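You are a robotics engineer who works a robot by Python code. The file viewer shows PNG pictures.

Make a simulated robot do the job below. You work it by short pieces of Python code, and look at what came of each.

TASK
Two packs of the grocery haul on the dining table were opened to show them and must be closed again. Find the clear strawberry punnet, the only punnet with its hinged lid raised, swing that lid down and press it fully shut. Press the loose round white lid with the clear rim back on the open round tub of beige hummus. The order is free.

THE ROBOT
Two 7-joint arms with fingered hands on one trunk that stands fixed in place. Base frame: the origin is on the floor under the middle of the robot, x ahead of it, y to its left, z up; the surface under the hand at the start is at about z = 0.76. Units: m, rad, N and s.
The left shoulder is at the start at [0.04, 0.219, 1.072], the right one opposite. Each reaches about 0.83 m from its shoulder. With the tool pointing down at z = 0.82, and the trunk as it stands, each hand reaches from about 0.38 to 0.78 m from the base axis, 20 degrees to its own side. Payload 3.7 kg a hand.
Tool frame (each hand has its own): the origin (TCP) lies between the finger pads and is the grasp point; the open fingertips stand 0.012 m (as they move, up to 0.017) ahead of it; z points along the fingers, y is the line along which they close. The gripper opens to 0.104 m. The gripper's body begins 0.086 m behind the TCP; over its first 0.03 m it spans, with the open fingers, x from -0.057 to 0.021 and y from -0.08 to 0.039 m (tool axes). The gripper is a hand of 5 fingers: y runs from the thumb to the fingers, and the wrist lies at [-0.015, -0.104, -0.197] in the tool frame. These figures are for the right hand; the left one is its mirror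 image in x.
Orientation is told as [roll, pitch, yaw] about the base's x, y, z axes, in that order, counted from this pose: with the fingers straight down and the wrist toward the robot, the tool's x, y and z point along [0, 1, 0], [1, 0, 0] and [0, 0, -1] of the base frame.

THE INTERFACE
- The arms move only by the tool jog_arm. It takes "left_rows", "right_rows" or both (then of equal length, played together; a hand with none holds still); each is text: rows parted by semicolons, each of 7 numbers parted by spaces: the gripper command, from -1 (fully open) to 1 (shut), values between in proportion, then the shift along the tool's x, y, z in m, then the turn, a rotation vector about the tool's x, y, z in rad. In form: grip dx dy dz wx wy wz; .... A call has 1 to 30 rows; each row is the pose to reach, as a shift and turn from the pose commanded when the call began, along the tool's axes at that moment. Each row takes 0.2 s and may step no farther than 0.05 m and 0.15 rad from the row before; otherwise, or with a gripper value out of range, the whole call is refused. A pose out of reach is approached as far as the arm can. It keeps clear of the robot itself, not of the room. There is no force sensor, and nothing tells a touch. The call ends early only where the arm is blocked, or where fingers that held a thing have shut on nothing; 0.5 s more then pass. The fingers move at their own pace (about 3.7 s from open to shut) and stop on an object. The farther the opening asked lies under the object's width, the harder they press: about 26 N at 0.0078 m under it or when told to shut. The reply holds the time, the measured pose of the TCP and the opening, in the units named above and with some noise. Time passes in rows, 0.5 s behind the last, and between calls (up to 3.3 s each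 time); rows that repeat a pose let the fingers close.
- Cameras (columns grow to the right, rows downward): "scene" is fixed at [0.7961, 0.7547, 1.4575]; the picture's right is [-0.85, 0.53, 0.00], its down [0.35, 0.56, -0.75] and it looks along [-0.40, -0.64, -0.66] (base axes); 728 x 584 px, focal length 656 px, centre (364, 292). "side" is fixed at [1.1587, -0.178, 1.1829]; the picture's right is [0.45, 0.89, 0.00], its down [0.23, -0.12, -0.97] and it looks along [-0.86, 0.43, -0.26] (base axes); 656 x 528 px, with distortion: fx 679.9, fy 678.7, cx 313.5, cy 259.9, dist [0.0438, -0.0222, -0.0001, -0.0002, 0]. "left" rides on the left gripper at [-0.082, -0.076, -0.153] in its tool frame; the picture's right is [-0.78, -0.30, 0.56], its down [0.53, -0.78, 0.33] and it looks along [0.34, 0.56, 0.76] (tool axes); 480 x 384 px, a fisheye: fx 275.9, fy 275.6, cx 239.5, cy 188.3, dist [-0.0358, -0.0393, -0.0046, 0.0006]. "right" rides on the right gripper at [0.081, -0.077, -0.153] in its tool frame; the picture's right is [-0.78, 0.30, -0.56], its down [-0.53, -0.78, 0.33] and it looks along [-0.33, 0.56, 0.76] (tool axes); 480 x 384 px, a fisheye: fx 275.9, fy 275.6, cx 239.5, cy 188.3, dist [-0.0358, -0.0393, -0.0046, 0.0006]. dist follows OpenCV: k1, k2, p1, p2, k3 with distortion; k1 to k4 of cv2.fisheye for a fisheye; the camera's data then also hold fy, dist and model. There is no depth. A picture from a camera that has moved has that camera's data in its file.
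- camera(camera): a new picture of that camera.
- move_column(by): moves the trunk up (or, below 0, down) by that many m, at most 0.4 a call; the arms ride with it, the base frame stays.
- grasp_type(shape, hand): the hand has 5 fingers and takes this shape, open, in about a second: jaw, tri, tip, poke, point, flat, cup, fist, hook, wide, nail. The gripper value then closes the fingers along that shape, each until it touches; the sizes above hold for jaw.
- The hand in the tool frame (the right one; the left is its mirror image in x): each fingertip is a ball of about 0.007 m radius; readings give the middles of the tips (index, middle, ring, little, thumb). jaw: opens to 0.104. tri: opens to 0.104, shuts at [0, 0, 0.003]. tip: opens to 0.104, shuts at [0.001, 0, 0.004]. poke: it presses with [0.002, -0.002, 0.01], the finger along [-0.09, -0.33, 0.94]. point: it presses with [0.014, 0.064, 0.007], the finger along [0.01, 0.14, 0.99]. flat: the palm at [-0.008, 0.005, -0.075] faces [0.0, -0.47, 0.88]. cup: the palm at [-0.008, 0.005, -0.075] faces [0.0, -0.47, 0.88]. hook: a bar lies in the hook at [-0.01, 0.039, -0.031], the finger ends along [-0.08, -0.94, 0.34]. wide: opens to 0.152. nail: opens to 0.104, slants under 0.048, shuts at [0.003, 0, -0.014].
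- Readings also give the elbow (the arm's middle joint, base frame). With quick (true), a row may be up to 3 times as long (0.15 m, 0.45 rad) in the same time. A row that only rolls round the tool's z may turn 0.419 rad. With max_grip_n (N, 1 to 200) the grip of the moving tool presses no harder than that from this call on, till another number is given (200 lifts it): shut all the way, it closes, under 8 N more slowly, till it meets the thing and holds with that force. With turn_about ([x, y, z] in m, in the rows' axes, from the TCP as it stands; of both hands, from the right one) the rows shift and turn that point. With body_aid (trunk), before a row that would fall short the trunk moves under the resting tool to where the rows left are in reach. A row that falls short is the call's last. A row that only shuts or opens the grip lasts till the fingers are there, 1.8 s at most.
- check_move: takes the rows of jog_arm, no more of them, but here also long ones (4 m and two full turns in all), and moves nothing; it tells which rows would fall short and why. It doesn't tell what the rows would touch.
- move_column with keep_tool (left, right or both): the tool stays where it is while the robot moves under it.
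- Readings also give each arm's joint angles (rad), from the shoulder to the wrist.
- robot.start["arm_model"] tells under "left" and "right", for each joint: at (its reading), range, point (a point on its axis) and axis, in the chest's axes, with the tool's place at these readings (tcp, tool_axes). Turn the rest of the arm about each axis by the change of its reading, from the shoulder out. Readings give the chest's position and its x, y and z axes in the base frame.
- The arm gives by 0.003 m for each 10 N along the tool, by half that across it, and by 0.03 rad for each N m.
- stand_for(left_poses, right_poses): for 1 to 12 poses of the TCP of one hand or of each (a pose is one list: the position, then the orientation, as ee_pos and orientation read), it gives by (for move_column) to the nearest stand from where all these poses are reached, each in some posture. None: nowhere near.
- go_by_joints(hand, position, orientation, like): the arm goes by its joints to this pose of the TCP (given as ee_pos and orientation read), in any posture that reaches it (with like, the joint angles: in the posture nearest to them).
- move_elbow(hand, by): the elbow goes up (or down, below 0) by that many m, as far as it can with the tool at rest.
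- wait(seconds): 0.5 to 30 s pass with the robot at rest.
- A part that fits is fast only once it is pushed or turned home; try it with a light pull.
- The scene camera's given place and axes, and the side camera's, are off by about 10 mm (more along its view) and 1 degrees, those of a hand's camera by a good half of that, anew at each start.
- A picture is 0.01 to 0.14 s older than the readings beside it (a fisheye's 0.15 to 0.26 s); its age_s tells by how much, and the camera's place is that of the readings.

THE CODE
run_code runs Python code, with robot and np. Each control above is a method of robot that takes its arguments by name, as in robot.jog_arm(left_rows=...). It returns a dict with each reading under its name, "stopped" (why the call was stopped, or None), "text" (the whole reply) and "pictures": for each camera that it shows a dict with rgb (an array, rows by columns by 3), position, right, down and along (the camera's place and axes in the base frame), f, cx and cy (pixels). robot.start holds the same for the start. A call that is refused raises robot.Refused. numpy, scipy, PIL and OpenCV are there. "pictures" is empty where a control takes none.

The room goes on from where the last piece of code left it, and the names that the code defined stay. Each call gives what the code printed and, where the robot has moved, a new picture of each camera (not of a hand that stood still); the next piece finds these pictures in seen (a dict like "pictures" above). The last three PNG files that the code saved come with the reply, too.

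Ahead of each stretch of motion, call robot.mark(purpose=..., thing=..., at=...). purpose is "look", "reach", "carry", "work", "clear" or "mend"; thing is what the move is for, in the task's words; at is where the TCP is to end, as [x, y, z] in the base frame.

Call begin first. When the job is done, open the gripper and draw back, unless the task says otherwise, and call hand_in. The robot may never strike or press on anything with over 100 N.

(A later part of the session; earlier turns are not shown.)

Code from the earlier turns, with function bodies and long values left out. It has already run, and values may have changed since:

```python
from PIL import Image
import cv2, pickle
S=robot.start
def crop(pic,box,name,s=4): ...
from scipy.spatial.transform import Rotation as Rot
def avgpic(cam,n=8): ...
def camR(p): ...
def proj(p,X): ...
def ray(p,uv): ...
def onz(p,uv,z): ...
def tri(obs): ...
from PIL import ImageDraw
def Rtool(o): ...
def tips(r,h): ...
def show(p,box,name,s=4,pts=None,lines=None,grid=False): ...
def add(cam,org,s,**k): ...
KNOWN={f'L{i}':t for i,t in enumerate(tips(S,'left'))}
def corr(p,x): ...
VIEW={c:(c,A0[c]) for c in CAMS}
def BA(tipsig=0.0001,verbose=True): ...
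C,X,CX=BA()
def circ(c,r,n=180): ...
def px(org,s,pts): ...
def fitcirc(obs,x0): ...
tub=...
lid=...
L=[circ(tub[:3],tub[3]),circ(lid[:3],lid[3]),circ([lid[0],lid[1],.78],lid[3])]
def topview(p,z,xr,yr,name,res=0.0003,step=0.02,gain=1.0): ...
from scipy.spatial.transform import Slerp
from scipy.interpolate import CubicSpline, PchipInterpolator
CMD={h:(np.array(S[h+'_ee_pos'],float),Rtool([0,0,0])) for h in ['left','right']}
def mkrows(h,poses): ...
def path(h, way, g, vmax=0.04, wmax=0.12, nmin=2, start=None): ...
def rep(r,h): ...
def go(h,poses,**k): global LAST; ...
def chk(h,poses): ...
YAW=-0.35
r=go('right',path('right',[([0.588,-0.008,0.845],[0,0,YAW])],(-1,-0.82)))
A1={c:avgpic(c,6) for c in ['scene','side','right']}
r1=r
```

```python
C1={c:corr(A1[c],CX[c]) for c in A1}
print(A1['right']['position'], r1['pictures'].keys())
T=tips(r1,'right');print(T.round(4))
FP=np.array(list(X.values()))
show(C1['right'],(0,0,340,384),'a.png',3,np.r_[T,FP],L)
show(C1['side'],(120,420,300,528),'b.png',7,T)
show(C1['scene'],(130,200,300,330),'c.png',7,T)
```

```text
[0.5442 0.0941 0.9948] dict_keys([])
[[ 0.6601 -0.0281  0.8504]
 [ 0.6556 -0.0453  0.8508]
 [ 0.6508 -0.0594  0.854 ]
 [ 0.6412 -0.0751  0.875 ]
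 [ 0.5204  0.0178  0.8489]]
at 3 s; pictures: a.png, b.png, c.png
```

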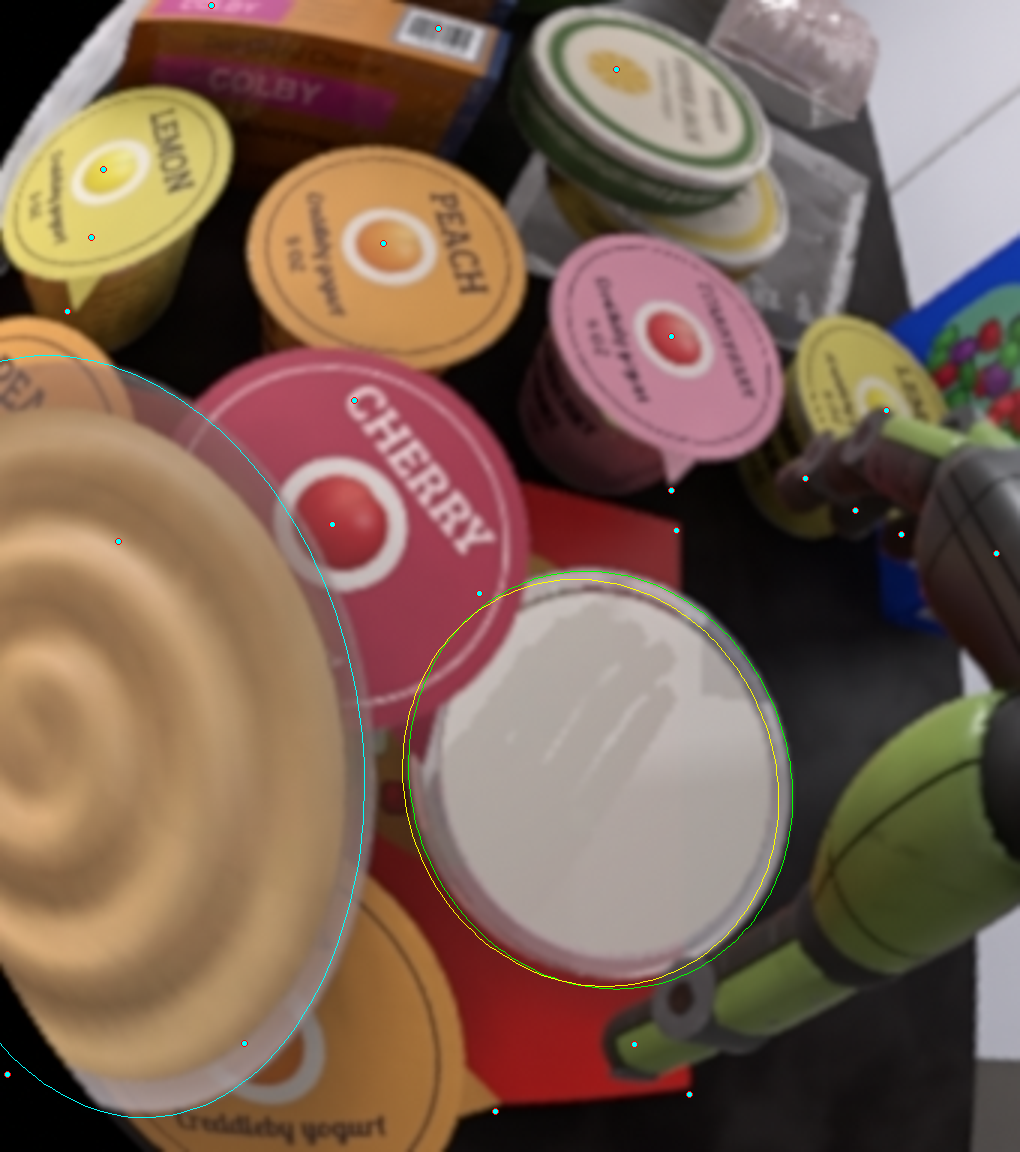

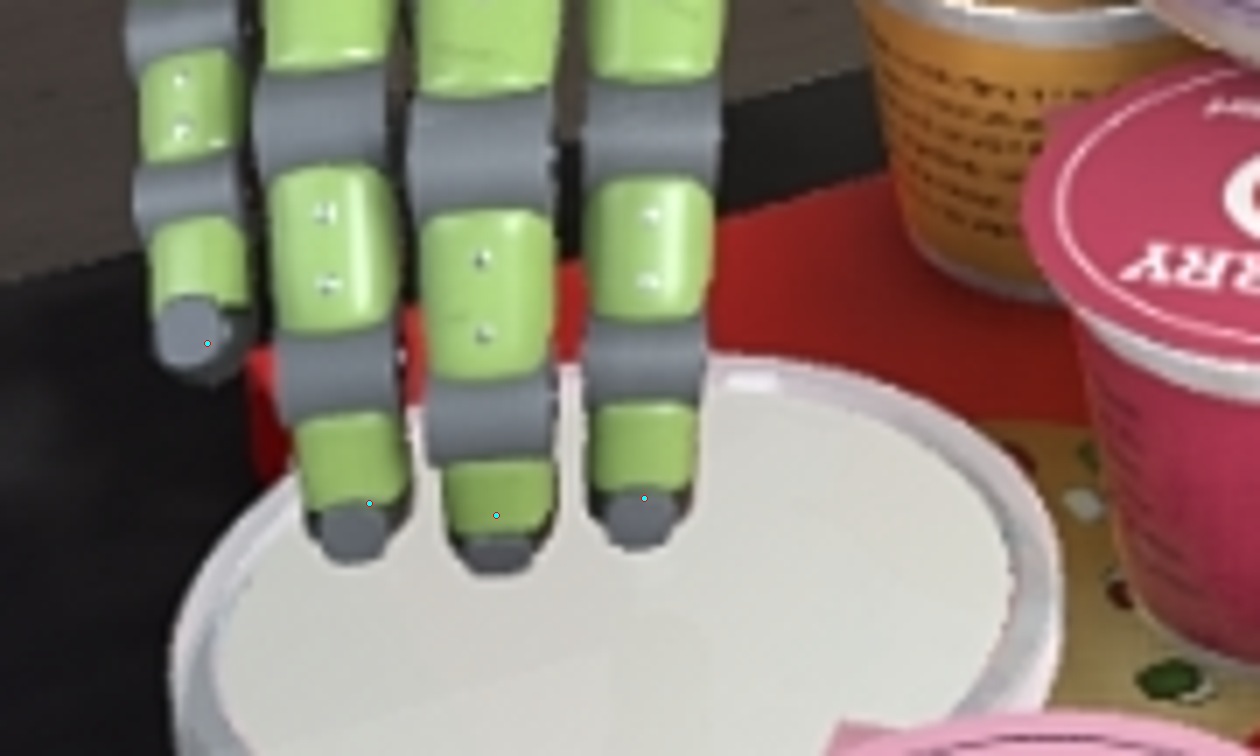

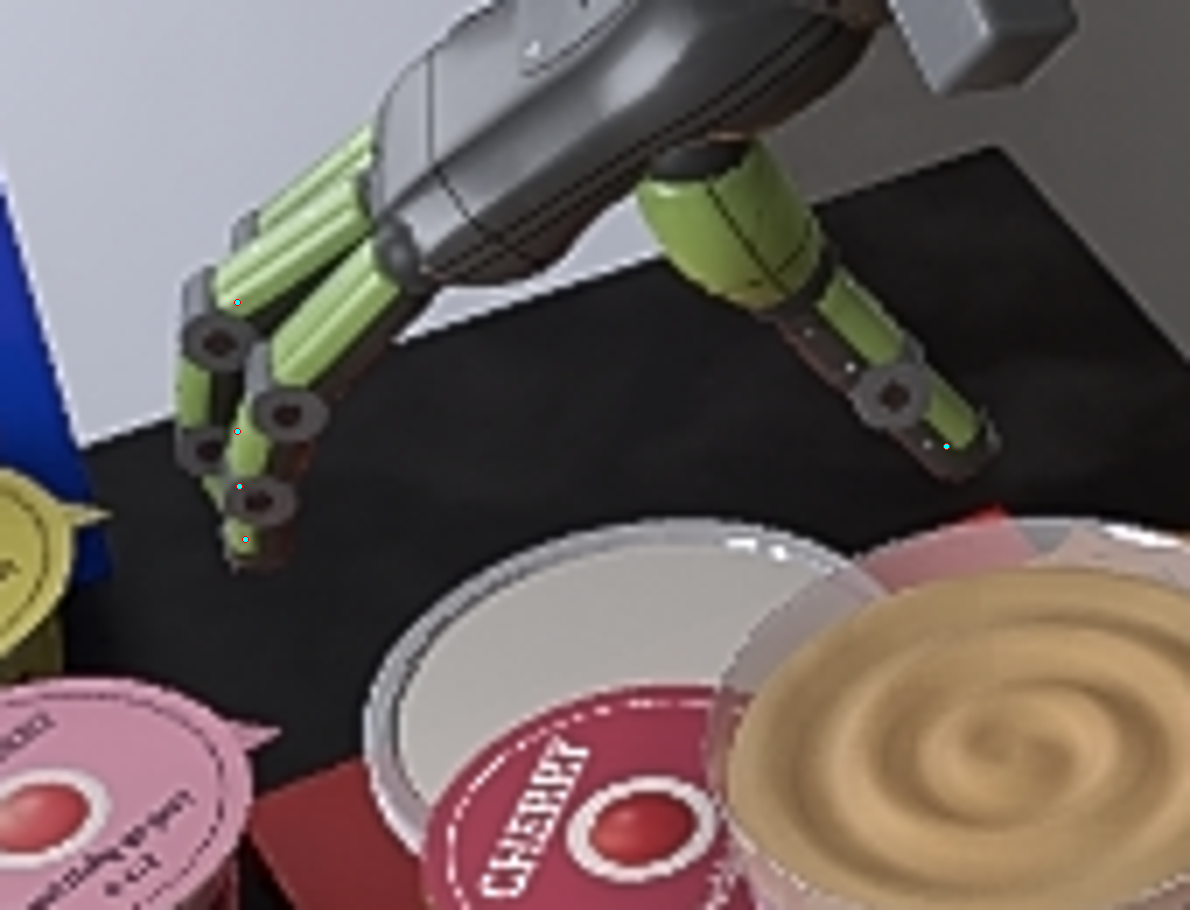

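```python
VIEW['right1']=('right',A1['right'])
add('right1',(0,0),3,lemon1=(110,172),peach1=(388,247),straw=(674,339),cherry1=(341,523),pj=(618,73),cbar=(441,33),bFR=(681,521),bNR=(691,1092),tp3=(503,1102),ts=(672,487),tl1=(74,314),Ra0=(803,484),Ra4=(636,1043))
add('side',(120,420),7,Ra0=(640,495),Ra1=(499,518),Ra2=(358,507),Ra3=(205,340))
add('scene',(130,200),7,Ra0=(259,537),Ra4=(954,446))
KNOWN.update({f'Ra{i}':t for i,t in enumerate(tips(r1,'right'))})
C,X,CX=BA(0.01,False)
C,X,CX=BA()
tubobs=[(C['side'],px((130,340),4,[(567,152),(1000,148),(780,59),(790,240)])),(C['scene'],px((160,255),6,[(715,113),(949,268),(423,320),(660,462),(500,425),(850,410)]))]
tub=fitcirc(tubobs+[(C['right1'],px((0,0),3,[(377,770)]))],tub)
lid=fitcirc([(C['right'],px((10,130),6,[(689,650),(1058,680),(890,860),(860,476)])),(C['side'],px((130,340),4,[(340,520),(567,660),(57,715)])),(C['scene'],px((160,255),6,[(400,113),(131,300)]))],lid)
disc=fitcirc([(C['right'],px((10,130),6,[(714,660),(1030,680),(865,503),(885,833)])),(C['side'],px((130,340),5,[(440,680),(102,890),(673,830)])),(C['scene'],px((160,255),7,[(480,159),(188,345)]))],[.6,-.02,.79,.055])
L=[circ(tub[:3],tub[3]),circ(lid[:3],lid[3]),circ([lid[0],lid[1],X['bNR'][2]],lid[3]),circ(disc[:3],disc[3])]
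show(C['right1'],(120,170,290,345),'a.png',7,None,L)
crop(C['right1'],(120,170,290,345),'b.png',7)
crop(C['side'],(135,460,285,528),'c.png',9)
```

```text
cost 63.58641850153927 tipoff -0.0033376405407471153
[[ 0.0036 -0.0044 -0.006   0.0012  0.007   0.006 ]
 [-0.0013 -0.0006 -0.0035 -0.0076 -0.0022 -0.0114]
 [-0.0029 -0.0034  0.0134 -0.0042 -0.0125  0.0037]
 [-0.0036 -0.0048 -0.0003 -0.0006 -0.0026 -0.006 ]]
cost 64.02852231627021 tipoff -2.6374802255261653e-06
[[ 0.0037 -0.0068 -0.0082  0.001   0.007   0.0061]
 [-0.0013 -0.0037 -0.0044 -0.0077 -0.0022 -0.0114]
 [-0.0047 -0.0045  0.0109 -0.0042 -0.0125  0.0037]
 [-0.0018 -0.0059 -0.0028 -0.0006 -0.0025 -0.006 ]]
bFL [0.6672 0.2402 0.7799]
bFR [ 0.6767 -0.0311  0.781 ]
bNL [0.4799 0.2335 0.7804]
bNR [ 0.4888 -0.0383  0.78  ]
cbar [0.8007 0.1077 0.8423]
chbar [0.8603 0.1161 0.8394]
cherry1 [0.6198 0.0855 0.8396]
cherry2 [0.5167 0.1831 0.8399]
clab [0.787  0.1965 0.84  ]
labA [0.536  0.3335 0.9002]
labB [0.5908 0.3473 0.8369]
lemon1 [0.7169 0.1943 0.8193]
lemon2 [ 0.7296 -0.0981  0.8194]
peach1 [0.7158 0.0926 0.8194]
peach2 [0.6049 0.1739 0.8394]
peach3 [0.5133 0.0942 0.8395]
pj [0.8387 0.0356 0.8314]
snapF [0.6549 0.3557 0.9266]
snapN [0.4794 0.3489 0.9266]
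straw [ 0.7201 -0.0035  0.8194]
tbar [0.5472 0.2687 0.8394]
tc2 [0.4638 0.1791 0.8373]
tl1 [0.6674 0.1776 0.8158]
tp1 [0.6647 0.0862 0.8163]
tp3 [0.5042 0.0426 0.8381]
ts [ 0.6673 -0.0072  0.816 ]
[('scene', 'bFR', array([-2.2,  0.2])), ('scene', 'R0', array([ 1.1, -0.7])), ('scene', 'L0', array([ 1.3, -0. ])), ('scene', 'L1', array([ 1.2, -1.8])), ('scene', 'Ra0', array([-1.1,  0.5])), ('side', 'R0', array([-1.6,  0.5])), ('side', 'L0', array([-0.2,  1.3])), ('side', 'Ra2', array([ 1.6, -1.1])), ('left', 'L0', array([1.2, 0.3])), ('left', 'L4', array([-1.6, -1.2])), ('right', 'R0', array([0.2, 1.1])), ('right', 'R1', array([-2.2,  1. ])), ('right', 'R4', array([ 1.3, -3.3])), ('right1', 'bFR', array([-0.3,  1.4]))]
[0.5587 0.1358 0.8812 0.0584] [ 0.   0.1 -0.   0.   0.1 -0.2  0.   0.  -0.2  0.2 -0. ]
[ 0.5883 -0.01    0.7877  0.062 ] [-0.6 -0.3 -0.1 -0.5  0.2  0.4  0.2 -0.1 -0. ]
[ 0.5884 -0.0106  0.7848  0.0548] [-0.1  0.8 -0.1  0.8 -0.1 -0.6 -0.1 -0.2  0.1]
at 3 s; pictures: a.png, b.png, c.png
```

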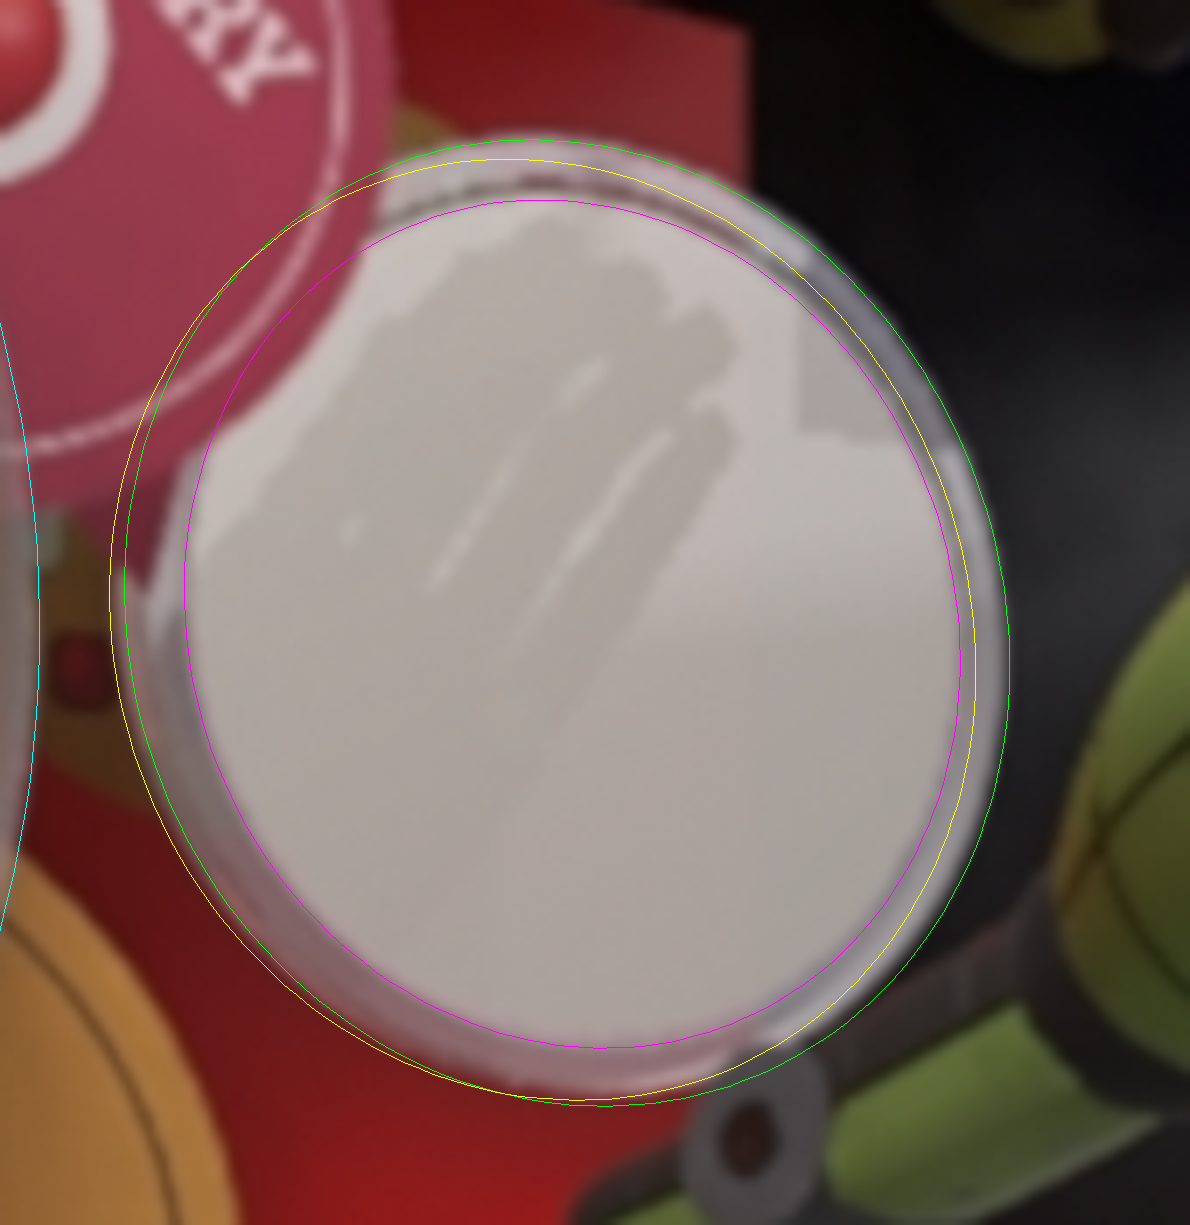

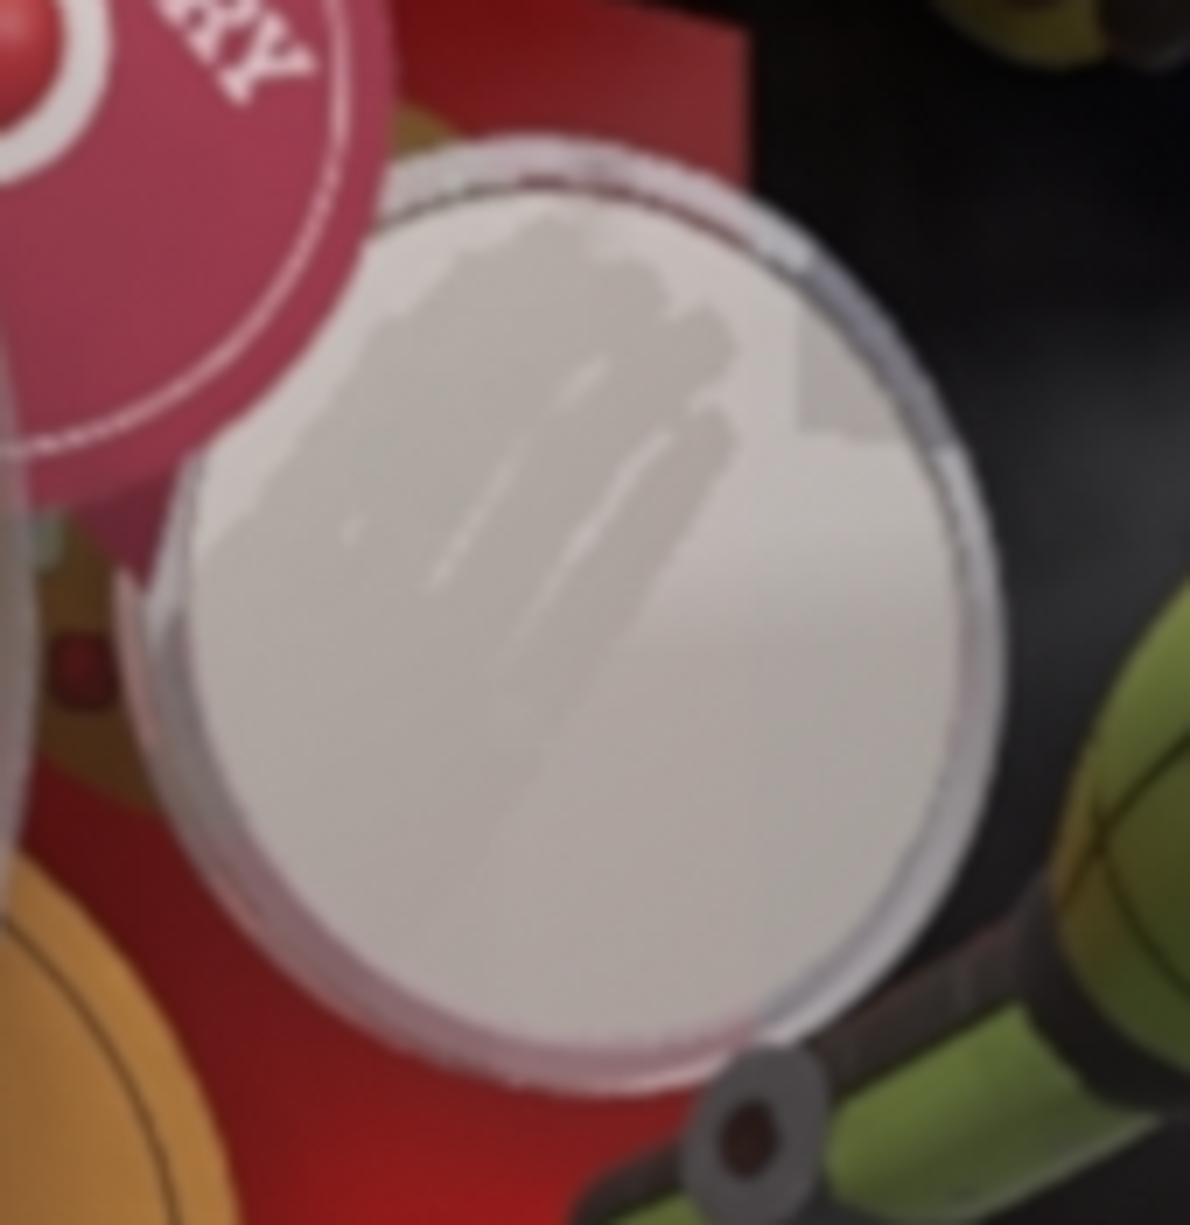

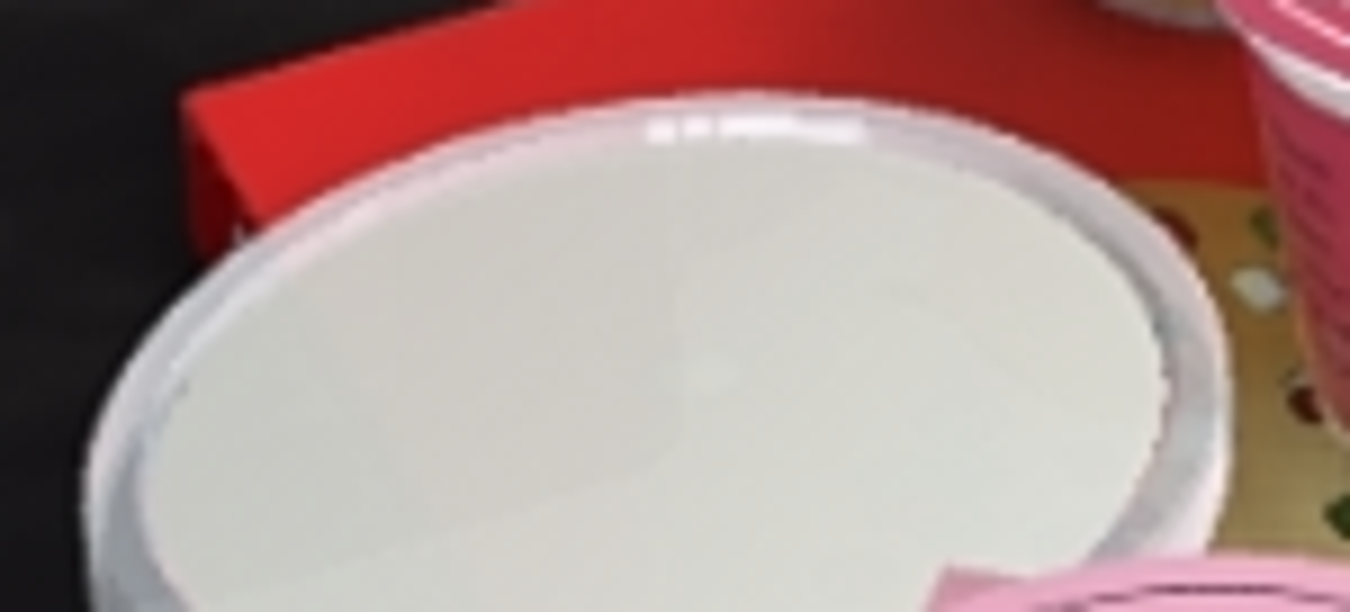

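```python
gw=lambda w,W=0.152: 1-2*w/W
robot.mark(purpose='reach',thing='loose round white lid',at=[0.5895,-0.0074,0.785])
o=Rtool([0,0,YAW])
ps=[(gw(w),[0.5895,-0.0074,z],o) for w,z in [(0.134,0.835),(0.134,0.818),(0.134,0.803),(0.134,0.793),(0.134,0.7875)]]
r=go('right',ps)
A2={c:avgpic(c,4) for c in ['scene','side','right']};r2=r
C2={c:corr(A2[c],CX[c]) for c in A2}
T=tips(r,'right');print(T.round(4),A2['right']['position'])
show(C2['right'],(100,120,380,384),'a.png',4,T,L[1:3])
show(C2['side'],(120,420,300,528),'b.png',7,T)
show(C2['scene'],(130,220,300,350),'c.png',7,T)
```

```text
t 5.2 stopped None pos [0.5899, -0.0086, 0.7886] ori [-0.002, -0.001, -0.351] w 0.133 | cmd [ 0.5895 -0.0074  0.7875]
 tips [[0.0055, 0.0734, -0.0069], [-0.0114, 0.074, -0.0053], [-0.0268, 0.0751, -0.0087], [-0.044, 0.0709, -0.0306], [0.0001, -0.074, -0.0069]] 
 joints [1.539, 0.133, -1.812, 1.307, -2.203, 1.347, -1.457] elbow [0.3571, -0.2418, 1.0552] chest [0.0017, 0.0026, 1.0709]
[[ 0.6607 -0.0287  0.7956]
 [ 0.6555 -0.0447  0.794 ]
 [ 0.6512 -0.0596  0.7974]
 [ 0.6413 -0.0742  0.8194]
 [ 0.5204  0.017   0.7954]] [0.5457 0.0943 0.9407]
at 5 s; pictures: scene, right, side, a.png, b.png, c.png
```

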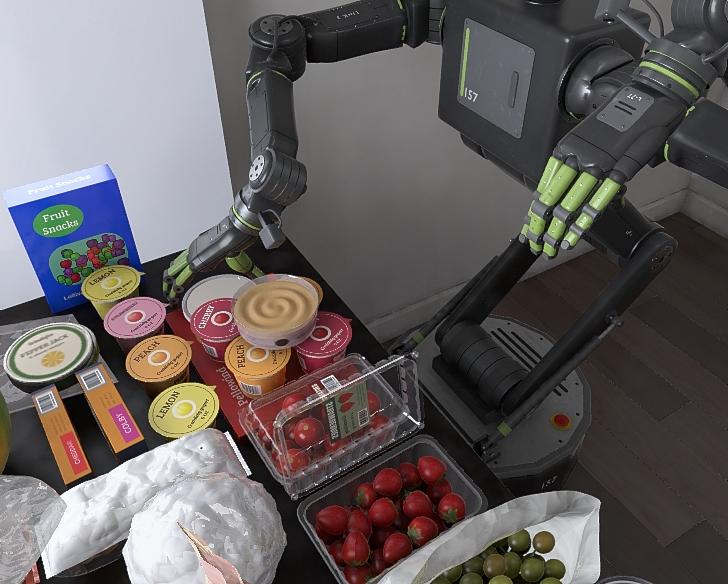

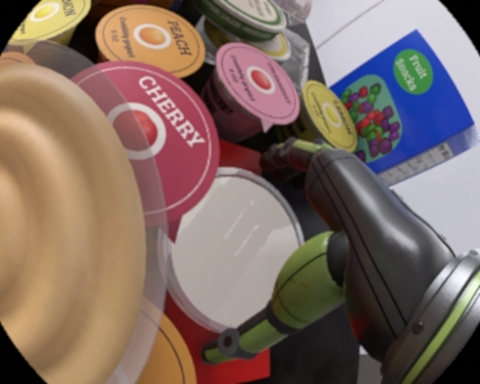

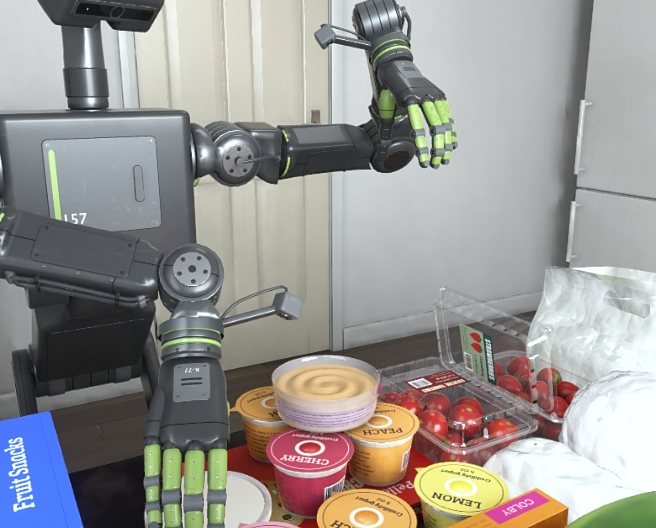

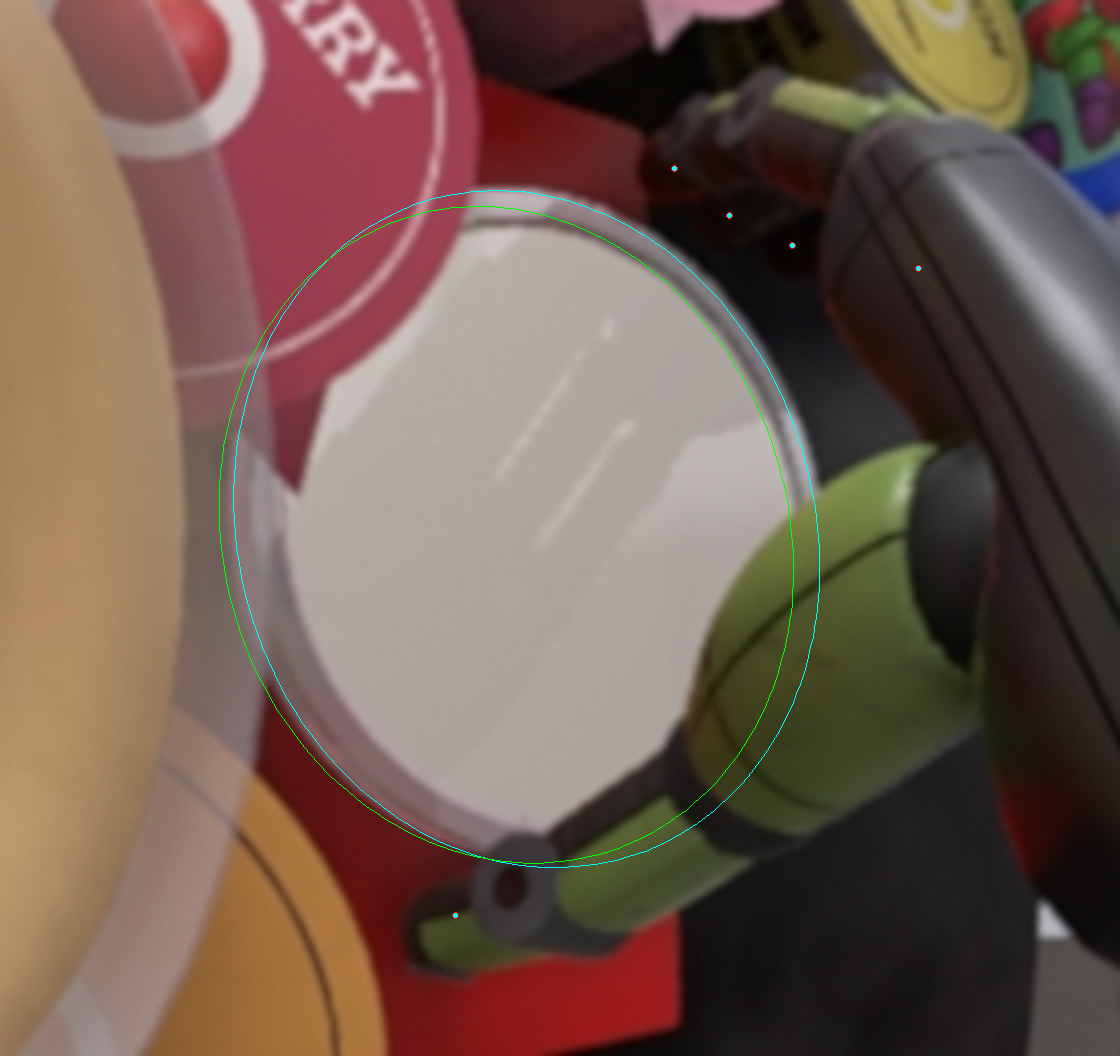

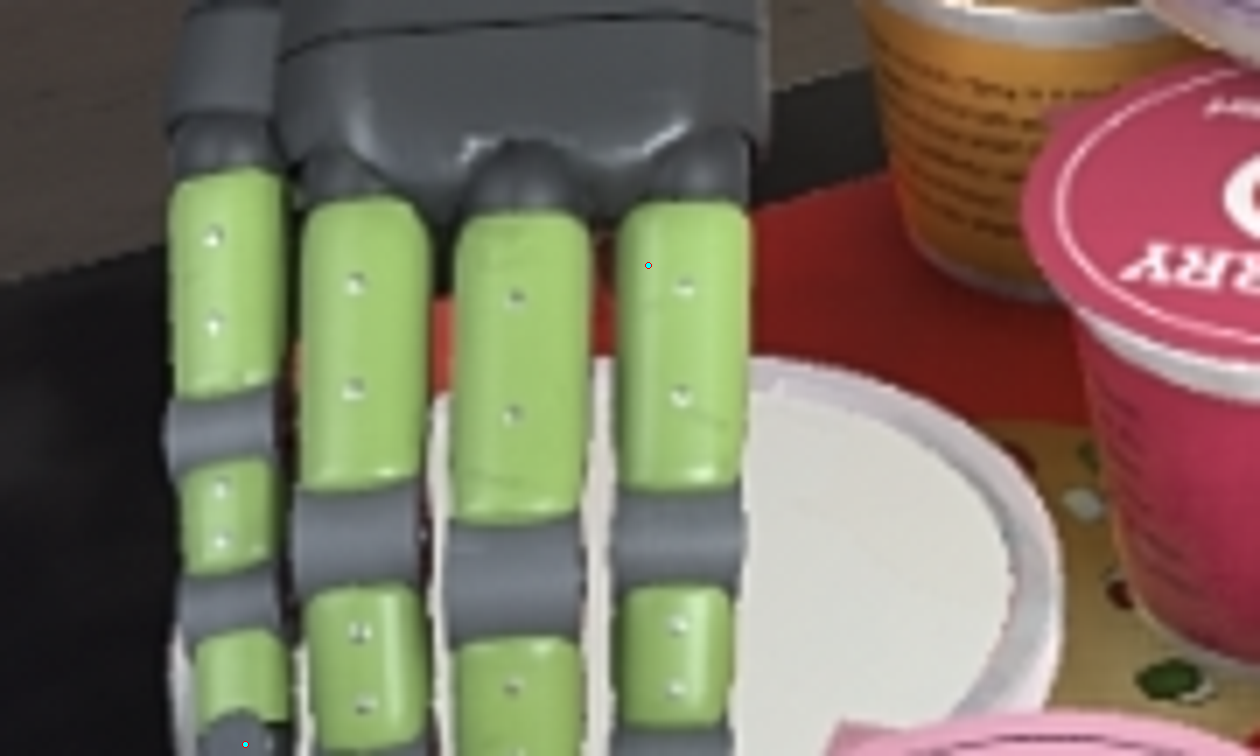

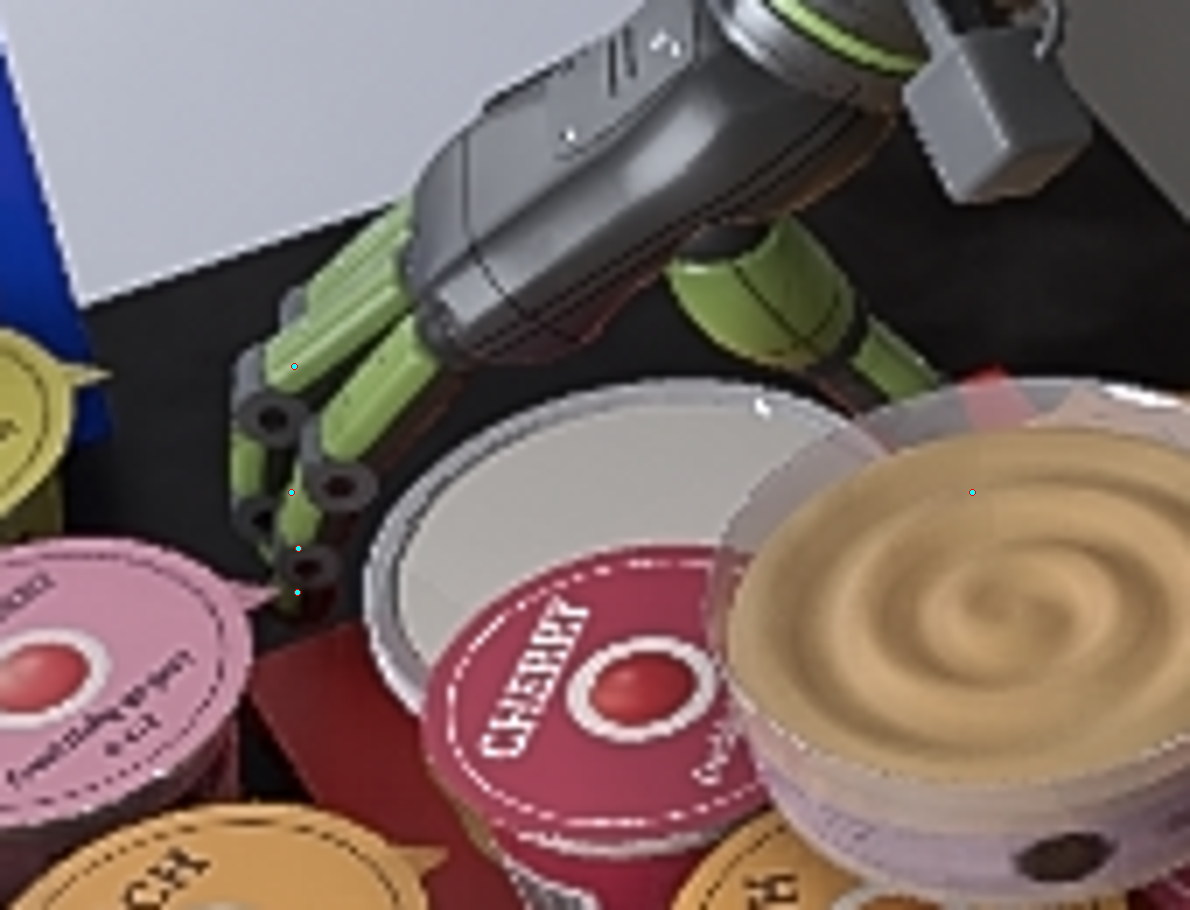

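```python
robot.mark(purpose='reach',thing='loose round white lid',at=[0.5893,-0.0070,0.783])
p=[0.5893,-0.0070,0.783]
ps=[(gw(0.134),p,o),(gw(0.113),p,o)]
r=go('right',ps,max_grip_n=10)
def look(h='right',n=4):
    A={c:avgpic(c,n) for c in ['scene','side',h]}
    return A,{c:corr(A[c],CX[c]) for c in A}
A3,C3=look();r3=r
T=tips(r,'right');print(T.round(4),A3['right']['position']);print(r['text'])
show(C3['right'],(100,120,380,384),'a.png',4,T,L[1:3])
show(C3['side'],(120,420,300,528),'b.png',7,T,L[1:2])
show(C3['scene'],(130,220,300,350),'c.png',7,T,L[1:2])
```

```text
t 6.7 stopped None pos [0.5897, -0.0086, 0.7841] ori [-0.002, -0.002, -0.351] w 0.115 | cmd [ 0.5893 -0.007   0.783 ]
 tips [[0.006, 0.066, -0.0005], [-0.0109, 0.0653, 0.0011], [-0.027, 0.0613, -0.0011], [-0.0433, 0.0571, -0.0191], [0.001, -0.067, -0.001]] 
 joints [1.532, 0.129, -1.815, 1.302, -2.21, 1.344, -1.454] elbow [0.3554, -0.2404, 1.0549] chest [0.0013, 0.0025, 1.0709]
[[ 0.6537 -0.0257  0.7847]
 [ 0.6473 -0.0413  0.7832]
 [ 0.638  -0.055   0.7854]
 [ 0.6284 -0.0688  0.8034]
 [ 0.5271  0.0154  0.785 ]] [0.5462 0.0948 0.9388]
t: 6.7
left_ee_pos: [0.322, 0.3927, 1.0783]
left_orientation: [-0.001, 0.001, -0.001]
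left_gripper_width: 0.1038
left_shape: jaw
left_fingertips: [[-0.0061, 0.0574, 0.0033], [0.0112, 0.0588, 0.0034], [0.0279, 0.0594, -0.0003], [0.0435, 0.0568, -0.0189], [0.0008, -0.0587, 0.0014]]
left_joint angles: [-0.152, 1.532, 1.028, 2.135, 1.674, -1.78, 0.543]
left_elbow: [0.051, 0.5387, 1.0766]
right_ee_pos: [0.5897, -0.0086, 0.7841]
right_orientation: [-0.002, -0.002, -0.351]
right_gripper_width: 0.115
right_shape: wide
right_fingertips: [[0.006, 0.066, -0.0005], [-0.0109, 0.0653, 0.0011], [-0.027, 0.0613, -0.0011], [-0.0433, 0.0571, -0.0191], [0.001, -0.067, -0.001]]
right_joint angles: [1.532, 0.129, -1.815, 1.302, -2.21, 1.344, -1.454]
right_elbow: [0.3554, -0.2404, 1.0549]
right joints allow a turn about the tool's z of: [1.047, -1.047]
trunk travel left (down, up): [-0.309, 0.163]
chest position: [0.0013, 0.0025, 1.0709]
chest axes: [[1.0, 0.0, -0.0008], [0.0, 1.0, -0.002], [0.0008, 0.002, 1.0]]
at 7 s; pictures: scene, right, side, a.png, b.png, c.png
```

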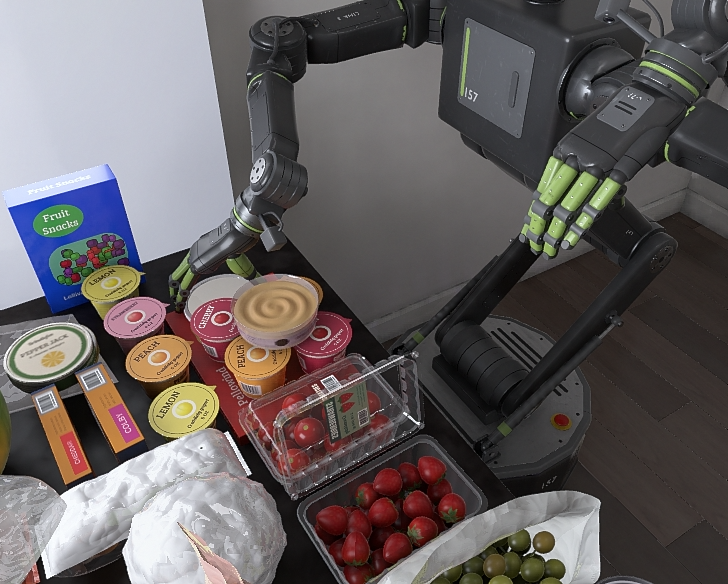

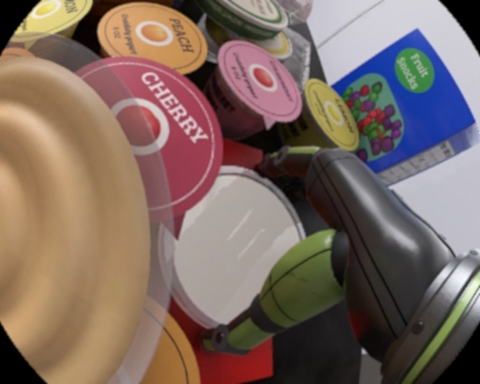

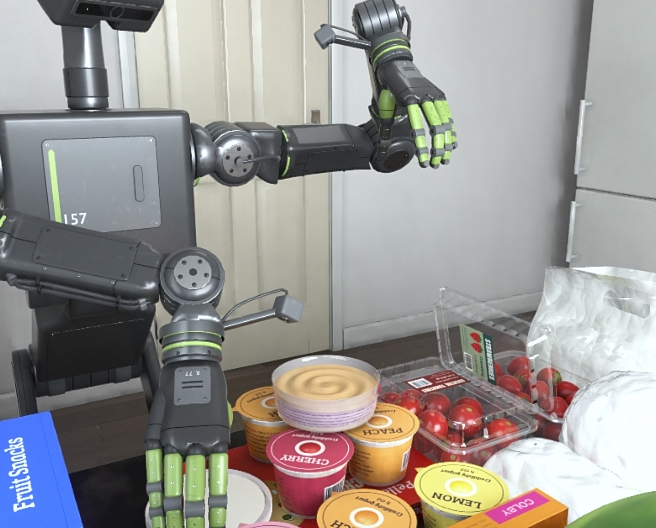

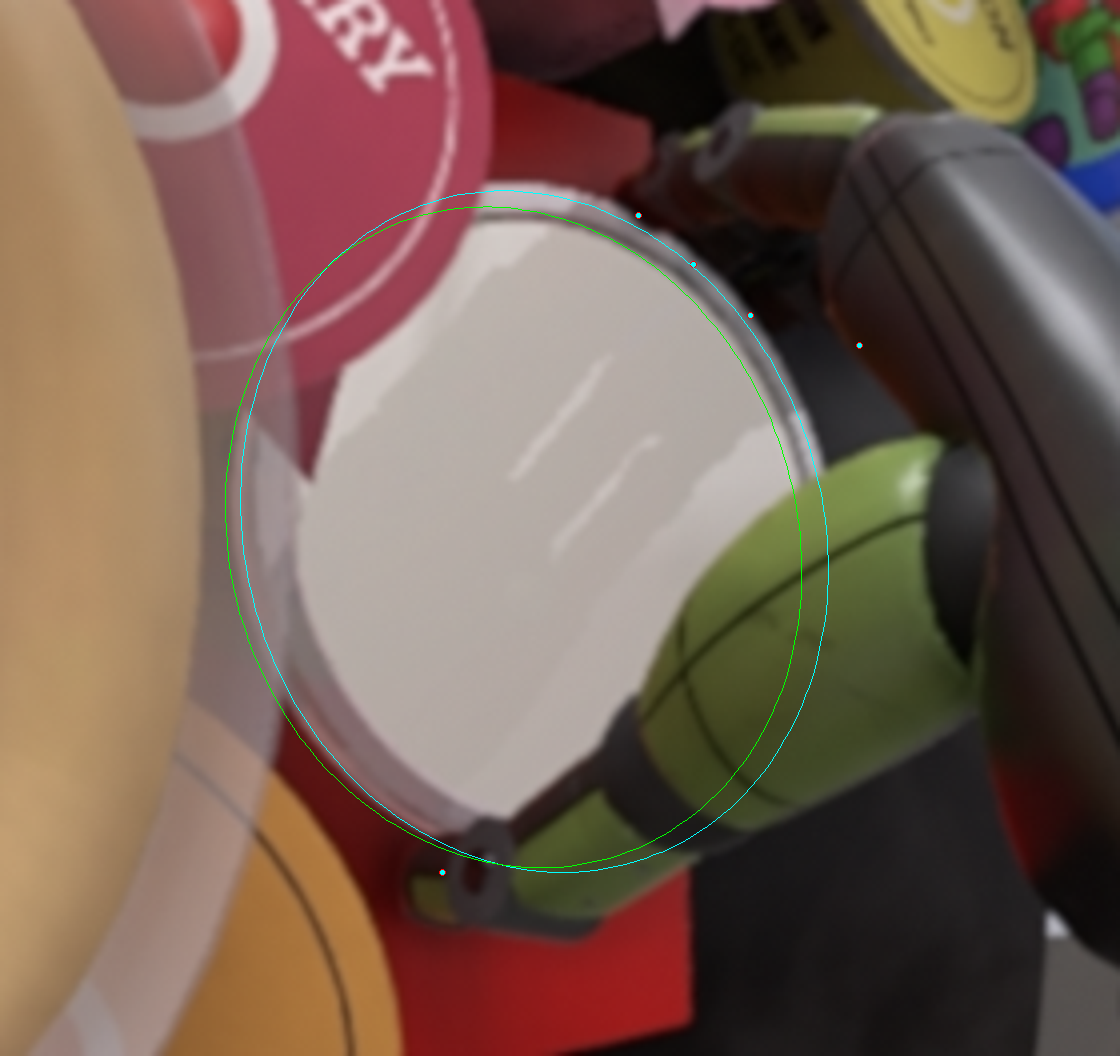

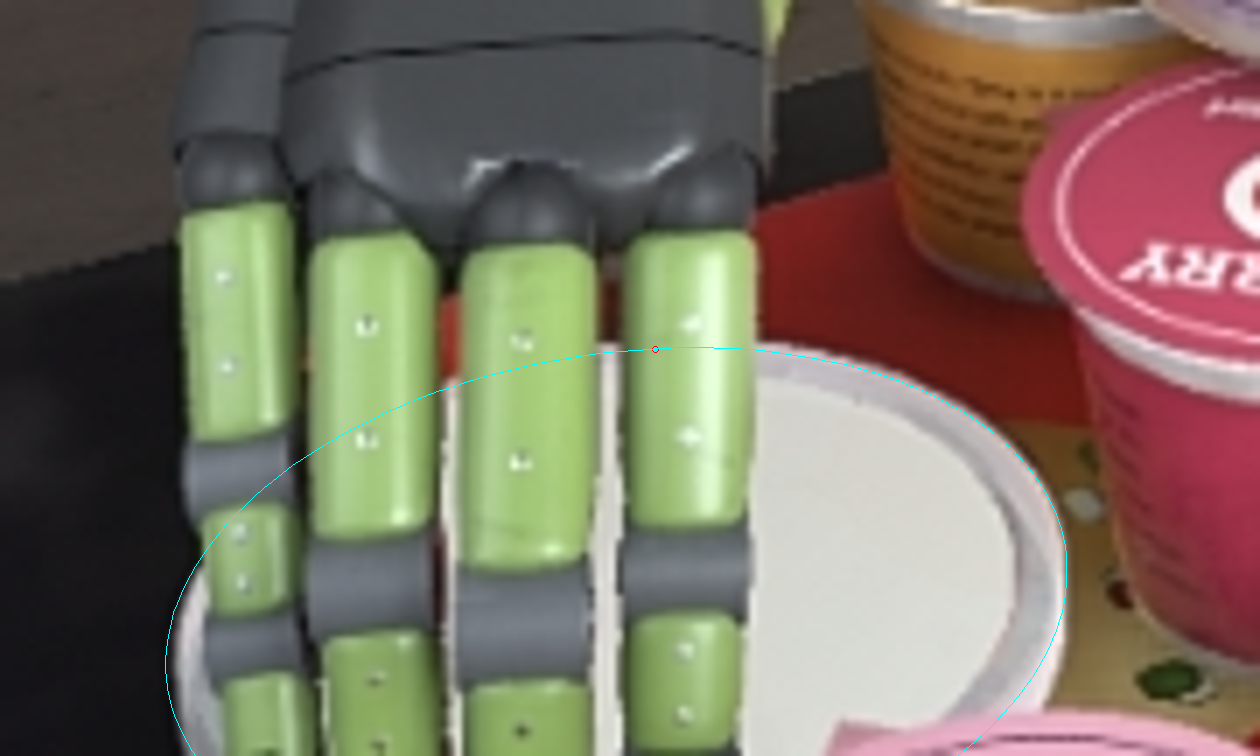

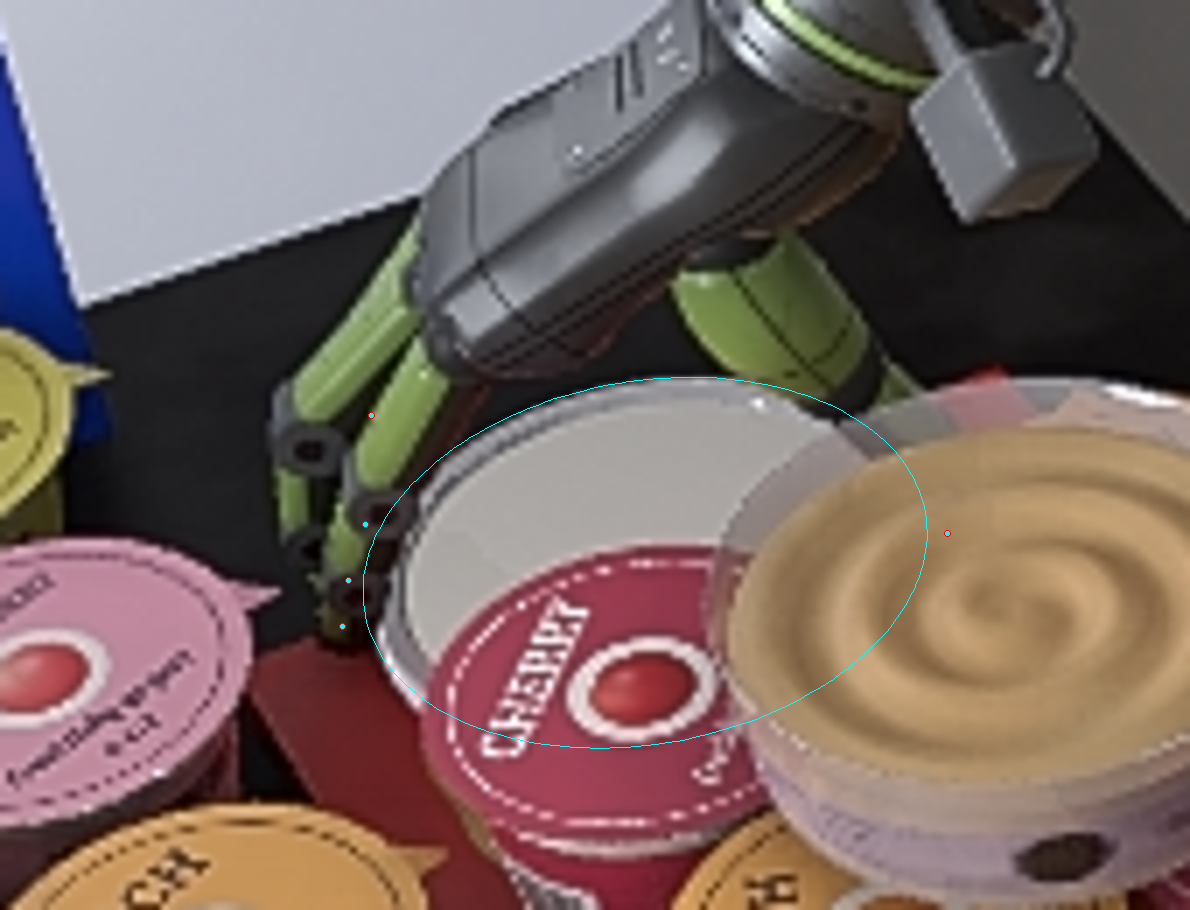

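```python
robot.mark(purpose='carry',thing='loose round white lid',at=[0.5587,0.138,0.89])
G=gw(0.113)
ps=[(G,[x,y,z],o) for x,y,z in [(0.5893,-0.008,0.789),(0.588,-0.012,0.799),(0.586,-0.019,0.814),(0.584,-0.024,0.835),(0.582,-0.024,0.858),(0.580,-0.02,0.878),(0.578,-0.014,0.892)]]
r=go('right',ps)
A4,C4=look();r4=r
T=tips(r,'right');print(T.round(4),A4['right']['position'])
show(C4['right'],(100,120,380,384),'a.png',4,T)
show(C4['side'],(120,360,300,480),'b.png',7,T)
show(C4['scene'],(120,170,290,300),'c.png',7,T)
```

```text
t 8.6 stopped None pos [0.5784, -0.0146, 0.8921] ori [-0.004, 0.001, -0.351] w 0.1145 | cmd [ 0.578 -0.014  0.892]
 tips [[0.006, 0.066, -0.0005], [-0.0114, 0.066, 0.0015], [-0.0264, 0.0617, -0.0009], [-0.0437, 0.0558, -0.0188], [0.0006, -0.0663, -0.0019]] 
 joints [1.719, 0.194, -1.716, 1.422, -2.059, 1.492, -1.522] elbow [0.3526, -0.2617, 1.1167] chest [0.0017, 0.0026, 1.0709]
[[ 0.6424 -0.0317  0.8925]
 [ 0.6365 -0.048   0.8906]
 [ 0.6273 -0.0606  0.893 ]
 [ 0.6158 -0.0748  0.911 ]
 [ 0.5164  0.0088  0.8941]] [0.5338 0.0874 1.0449]
at 9 s; pictures: scene, right, side, a.png, b.png, c.png
```

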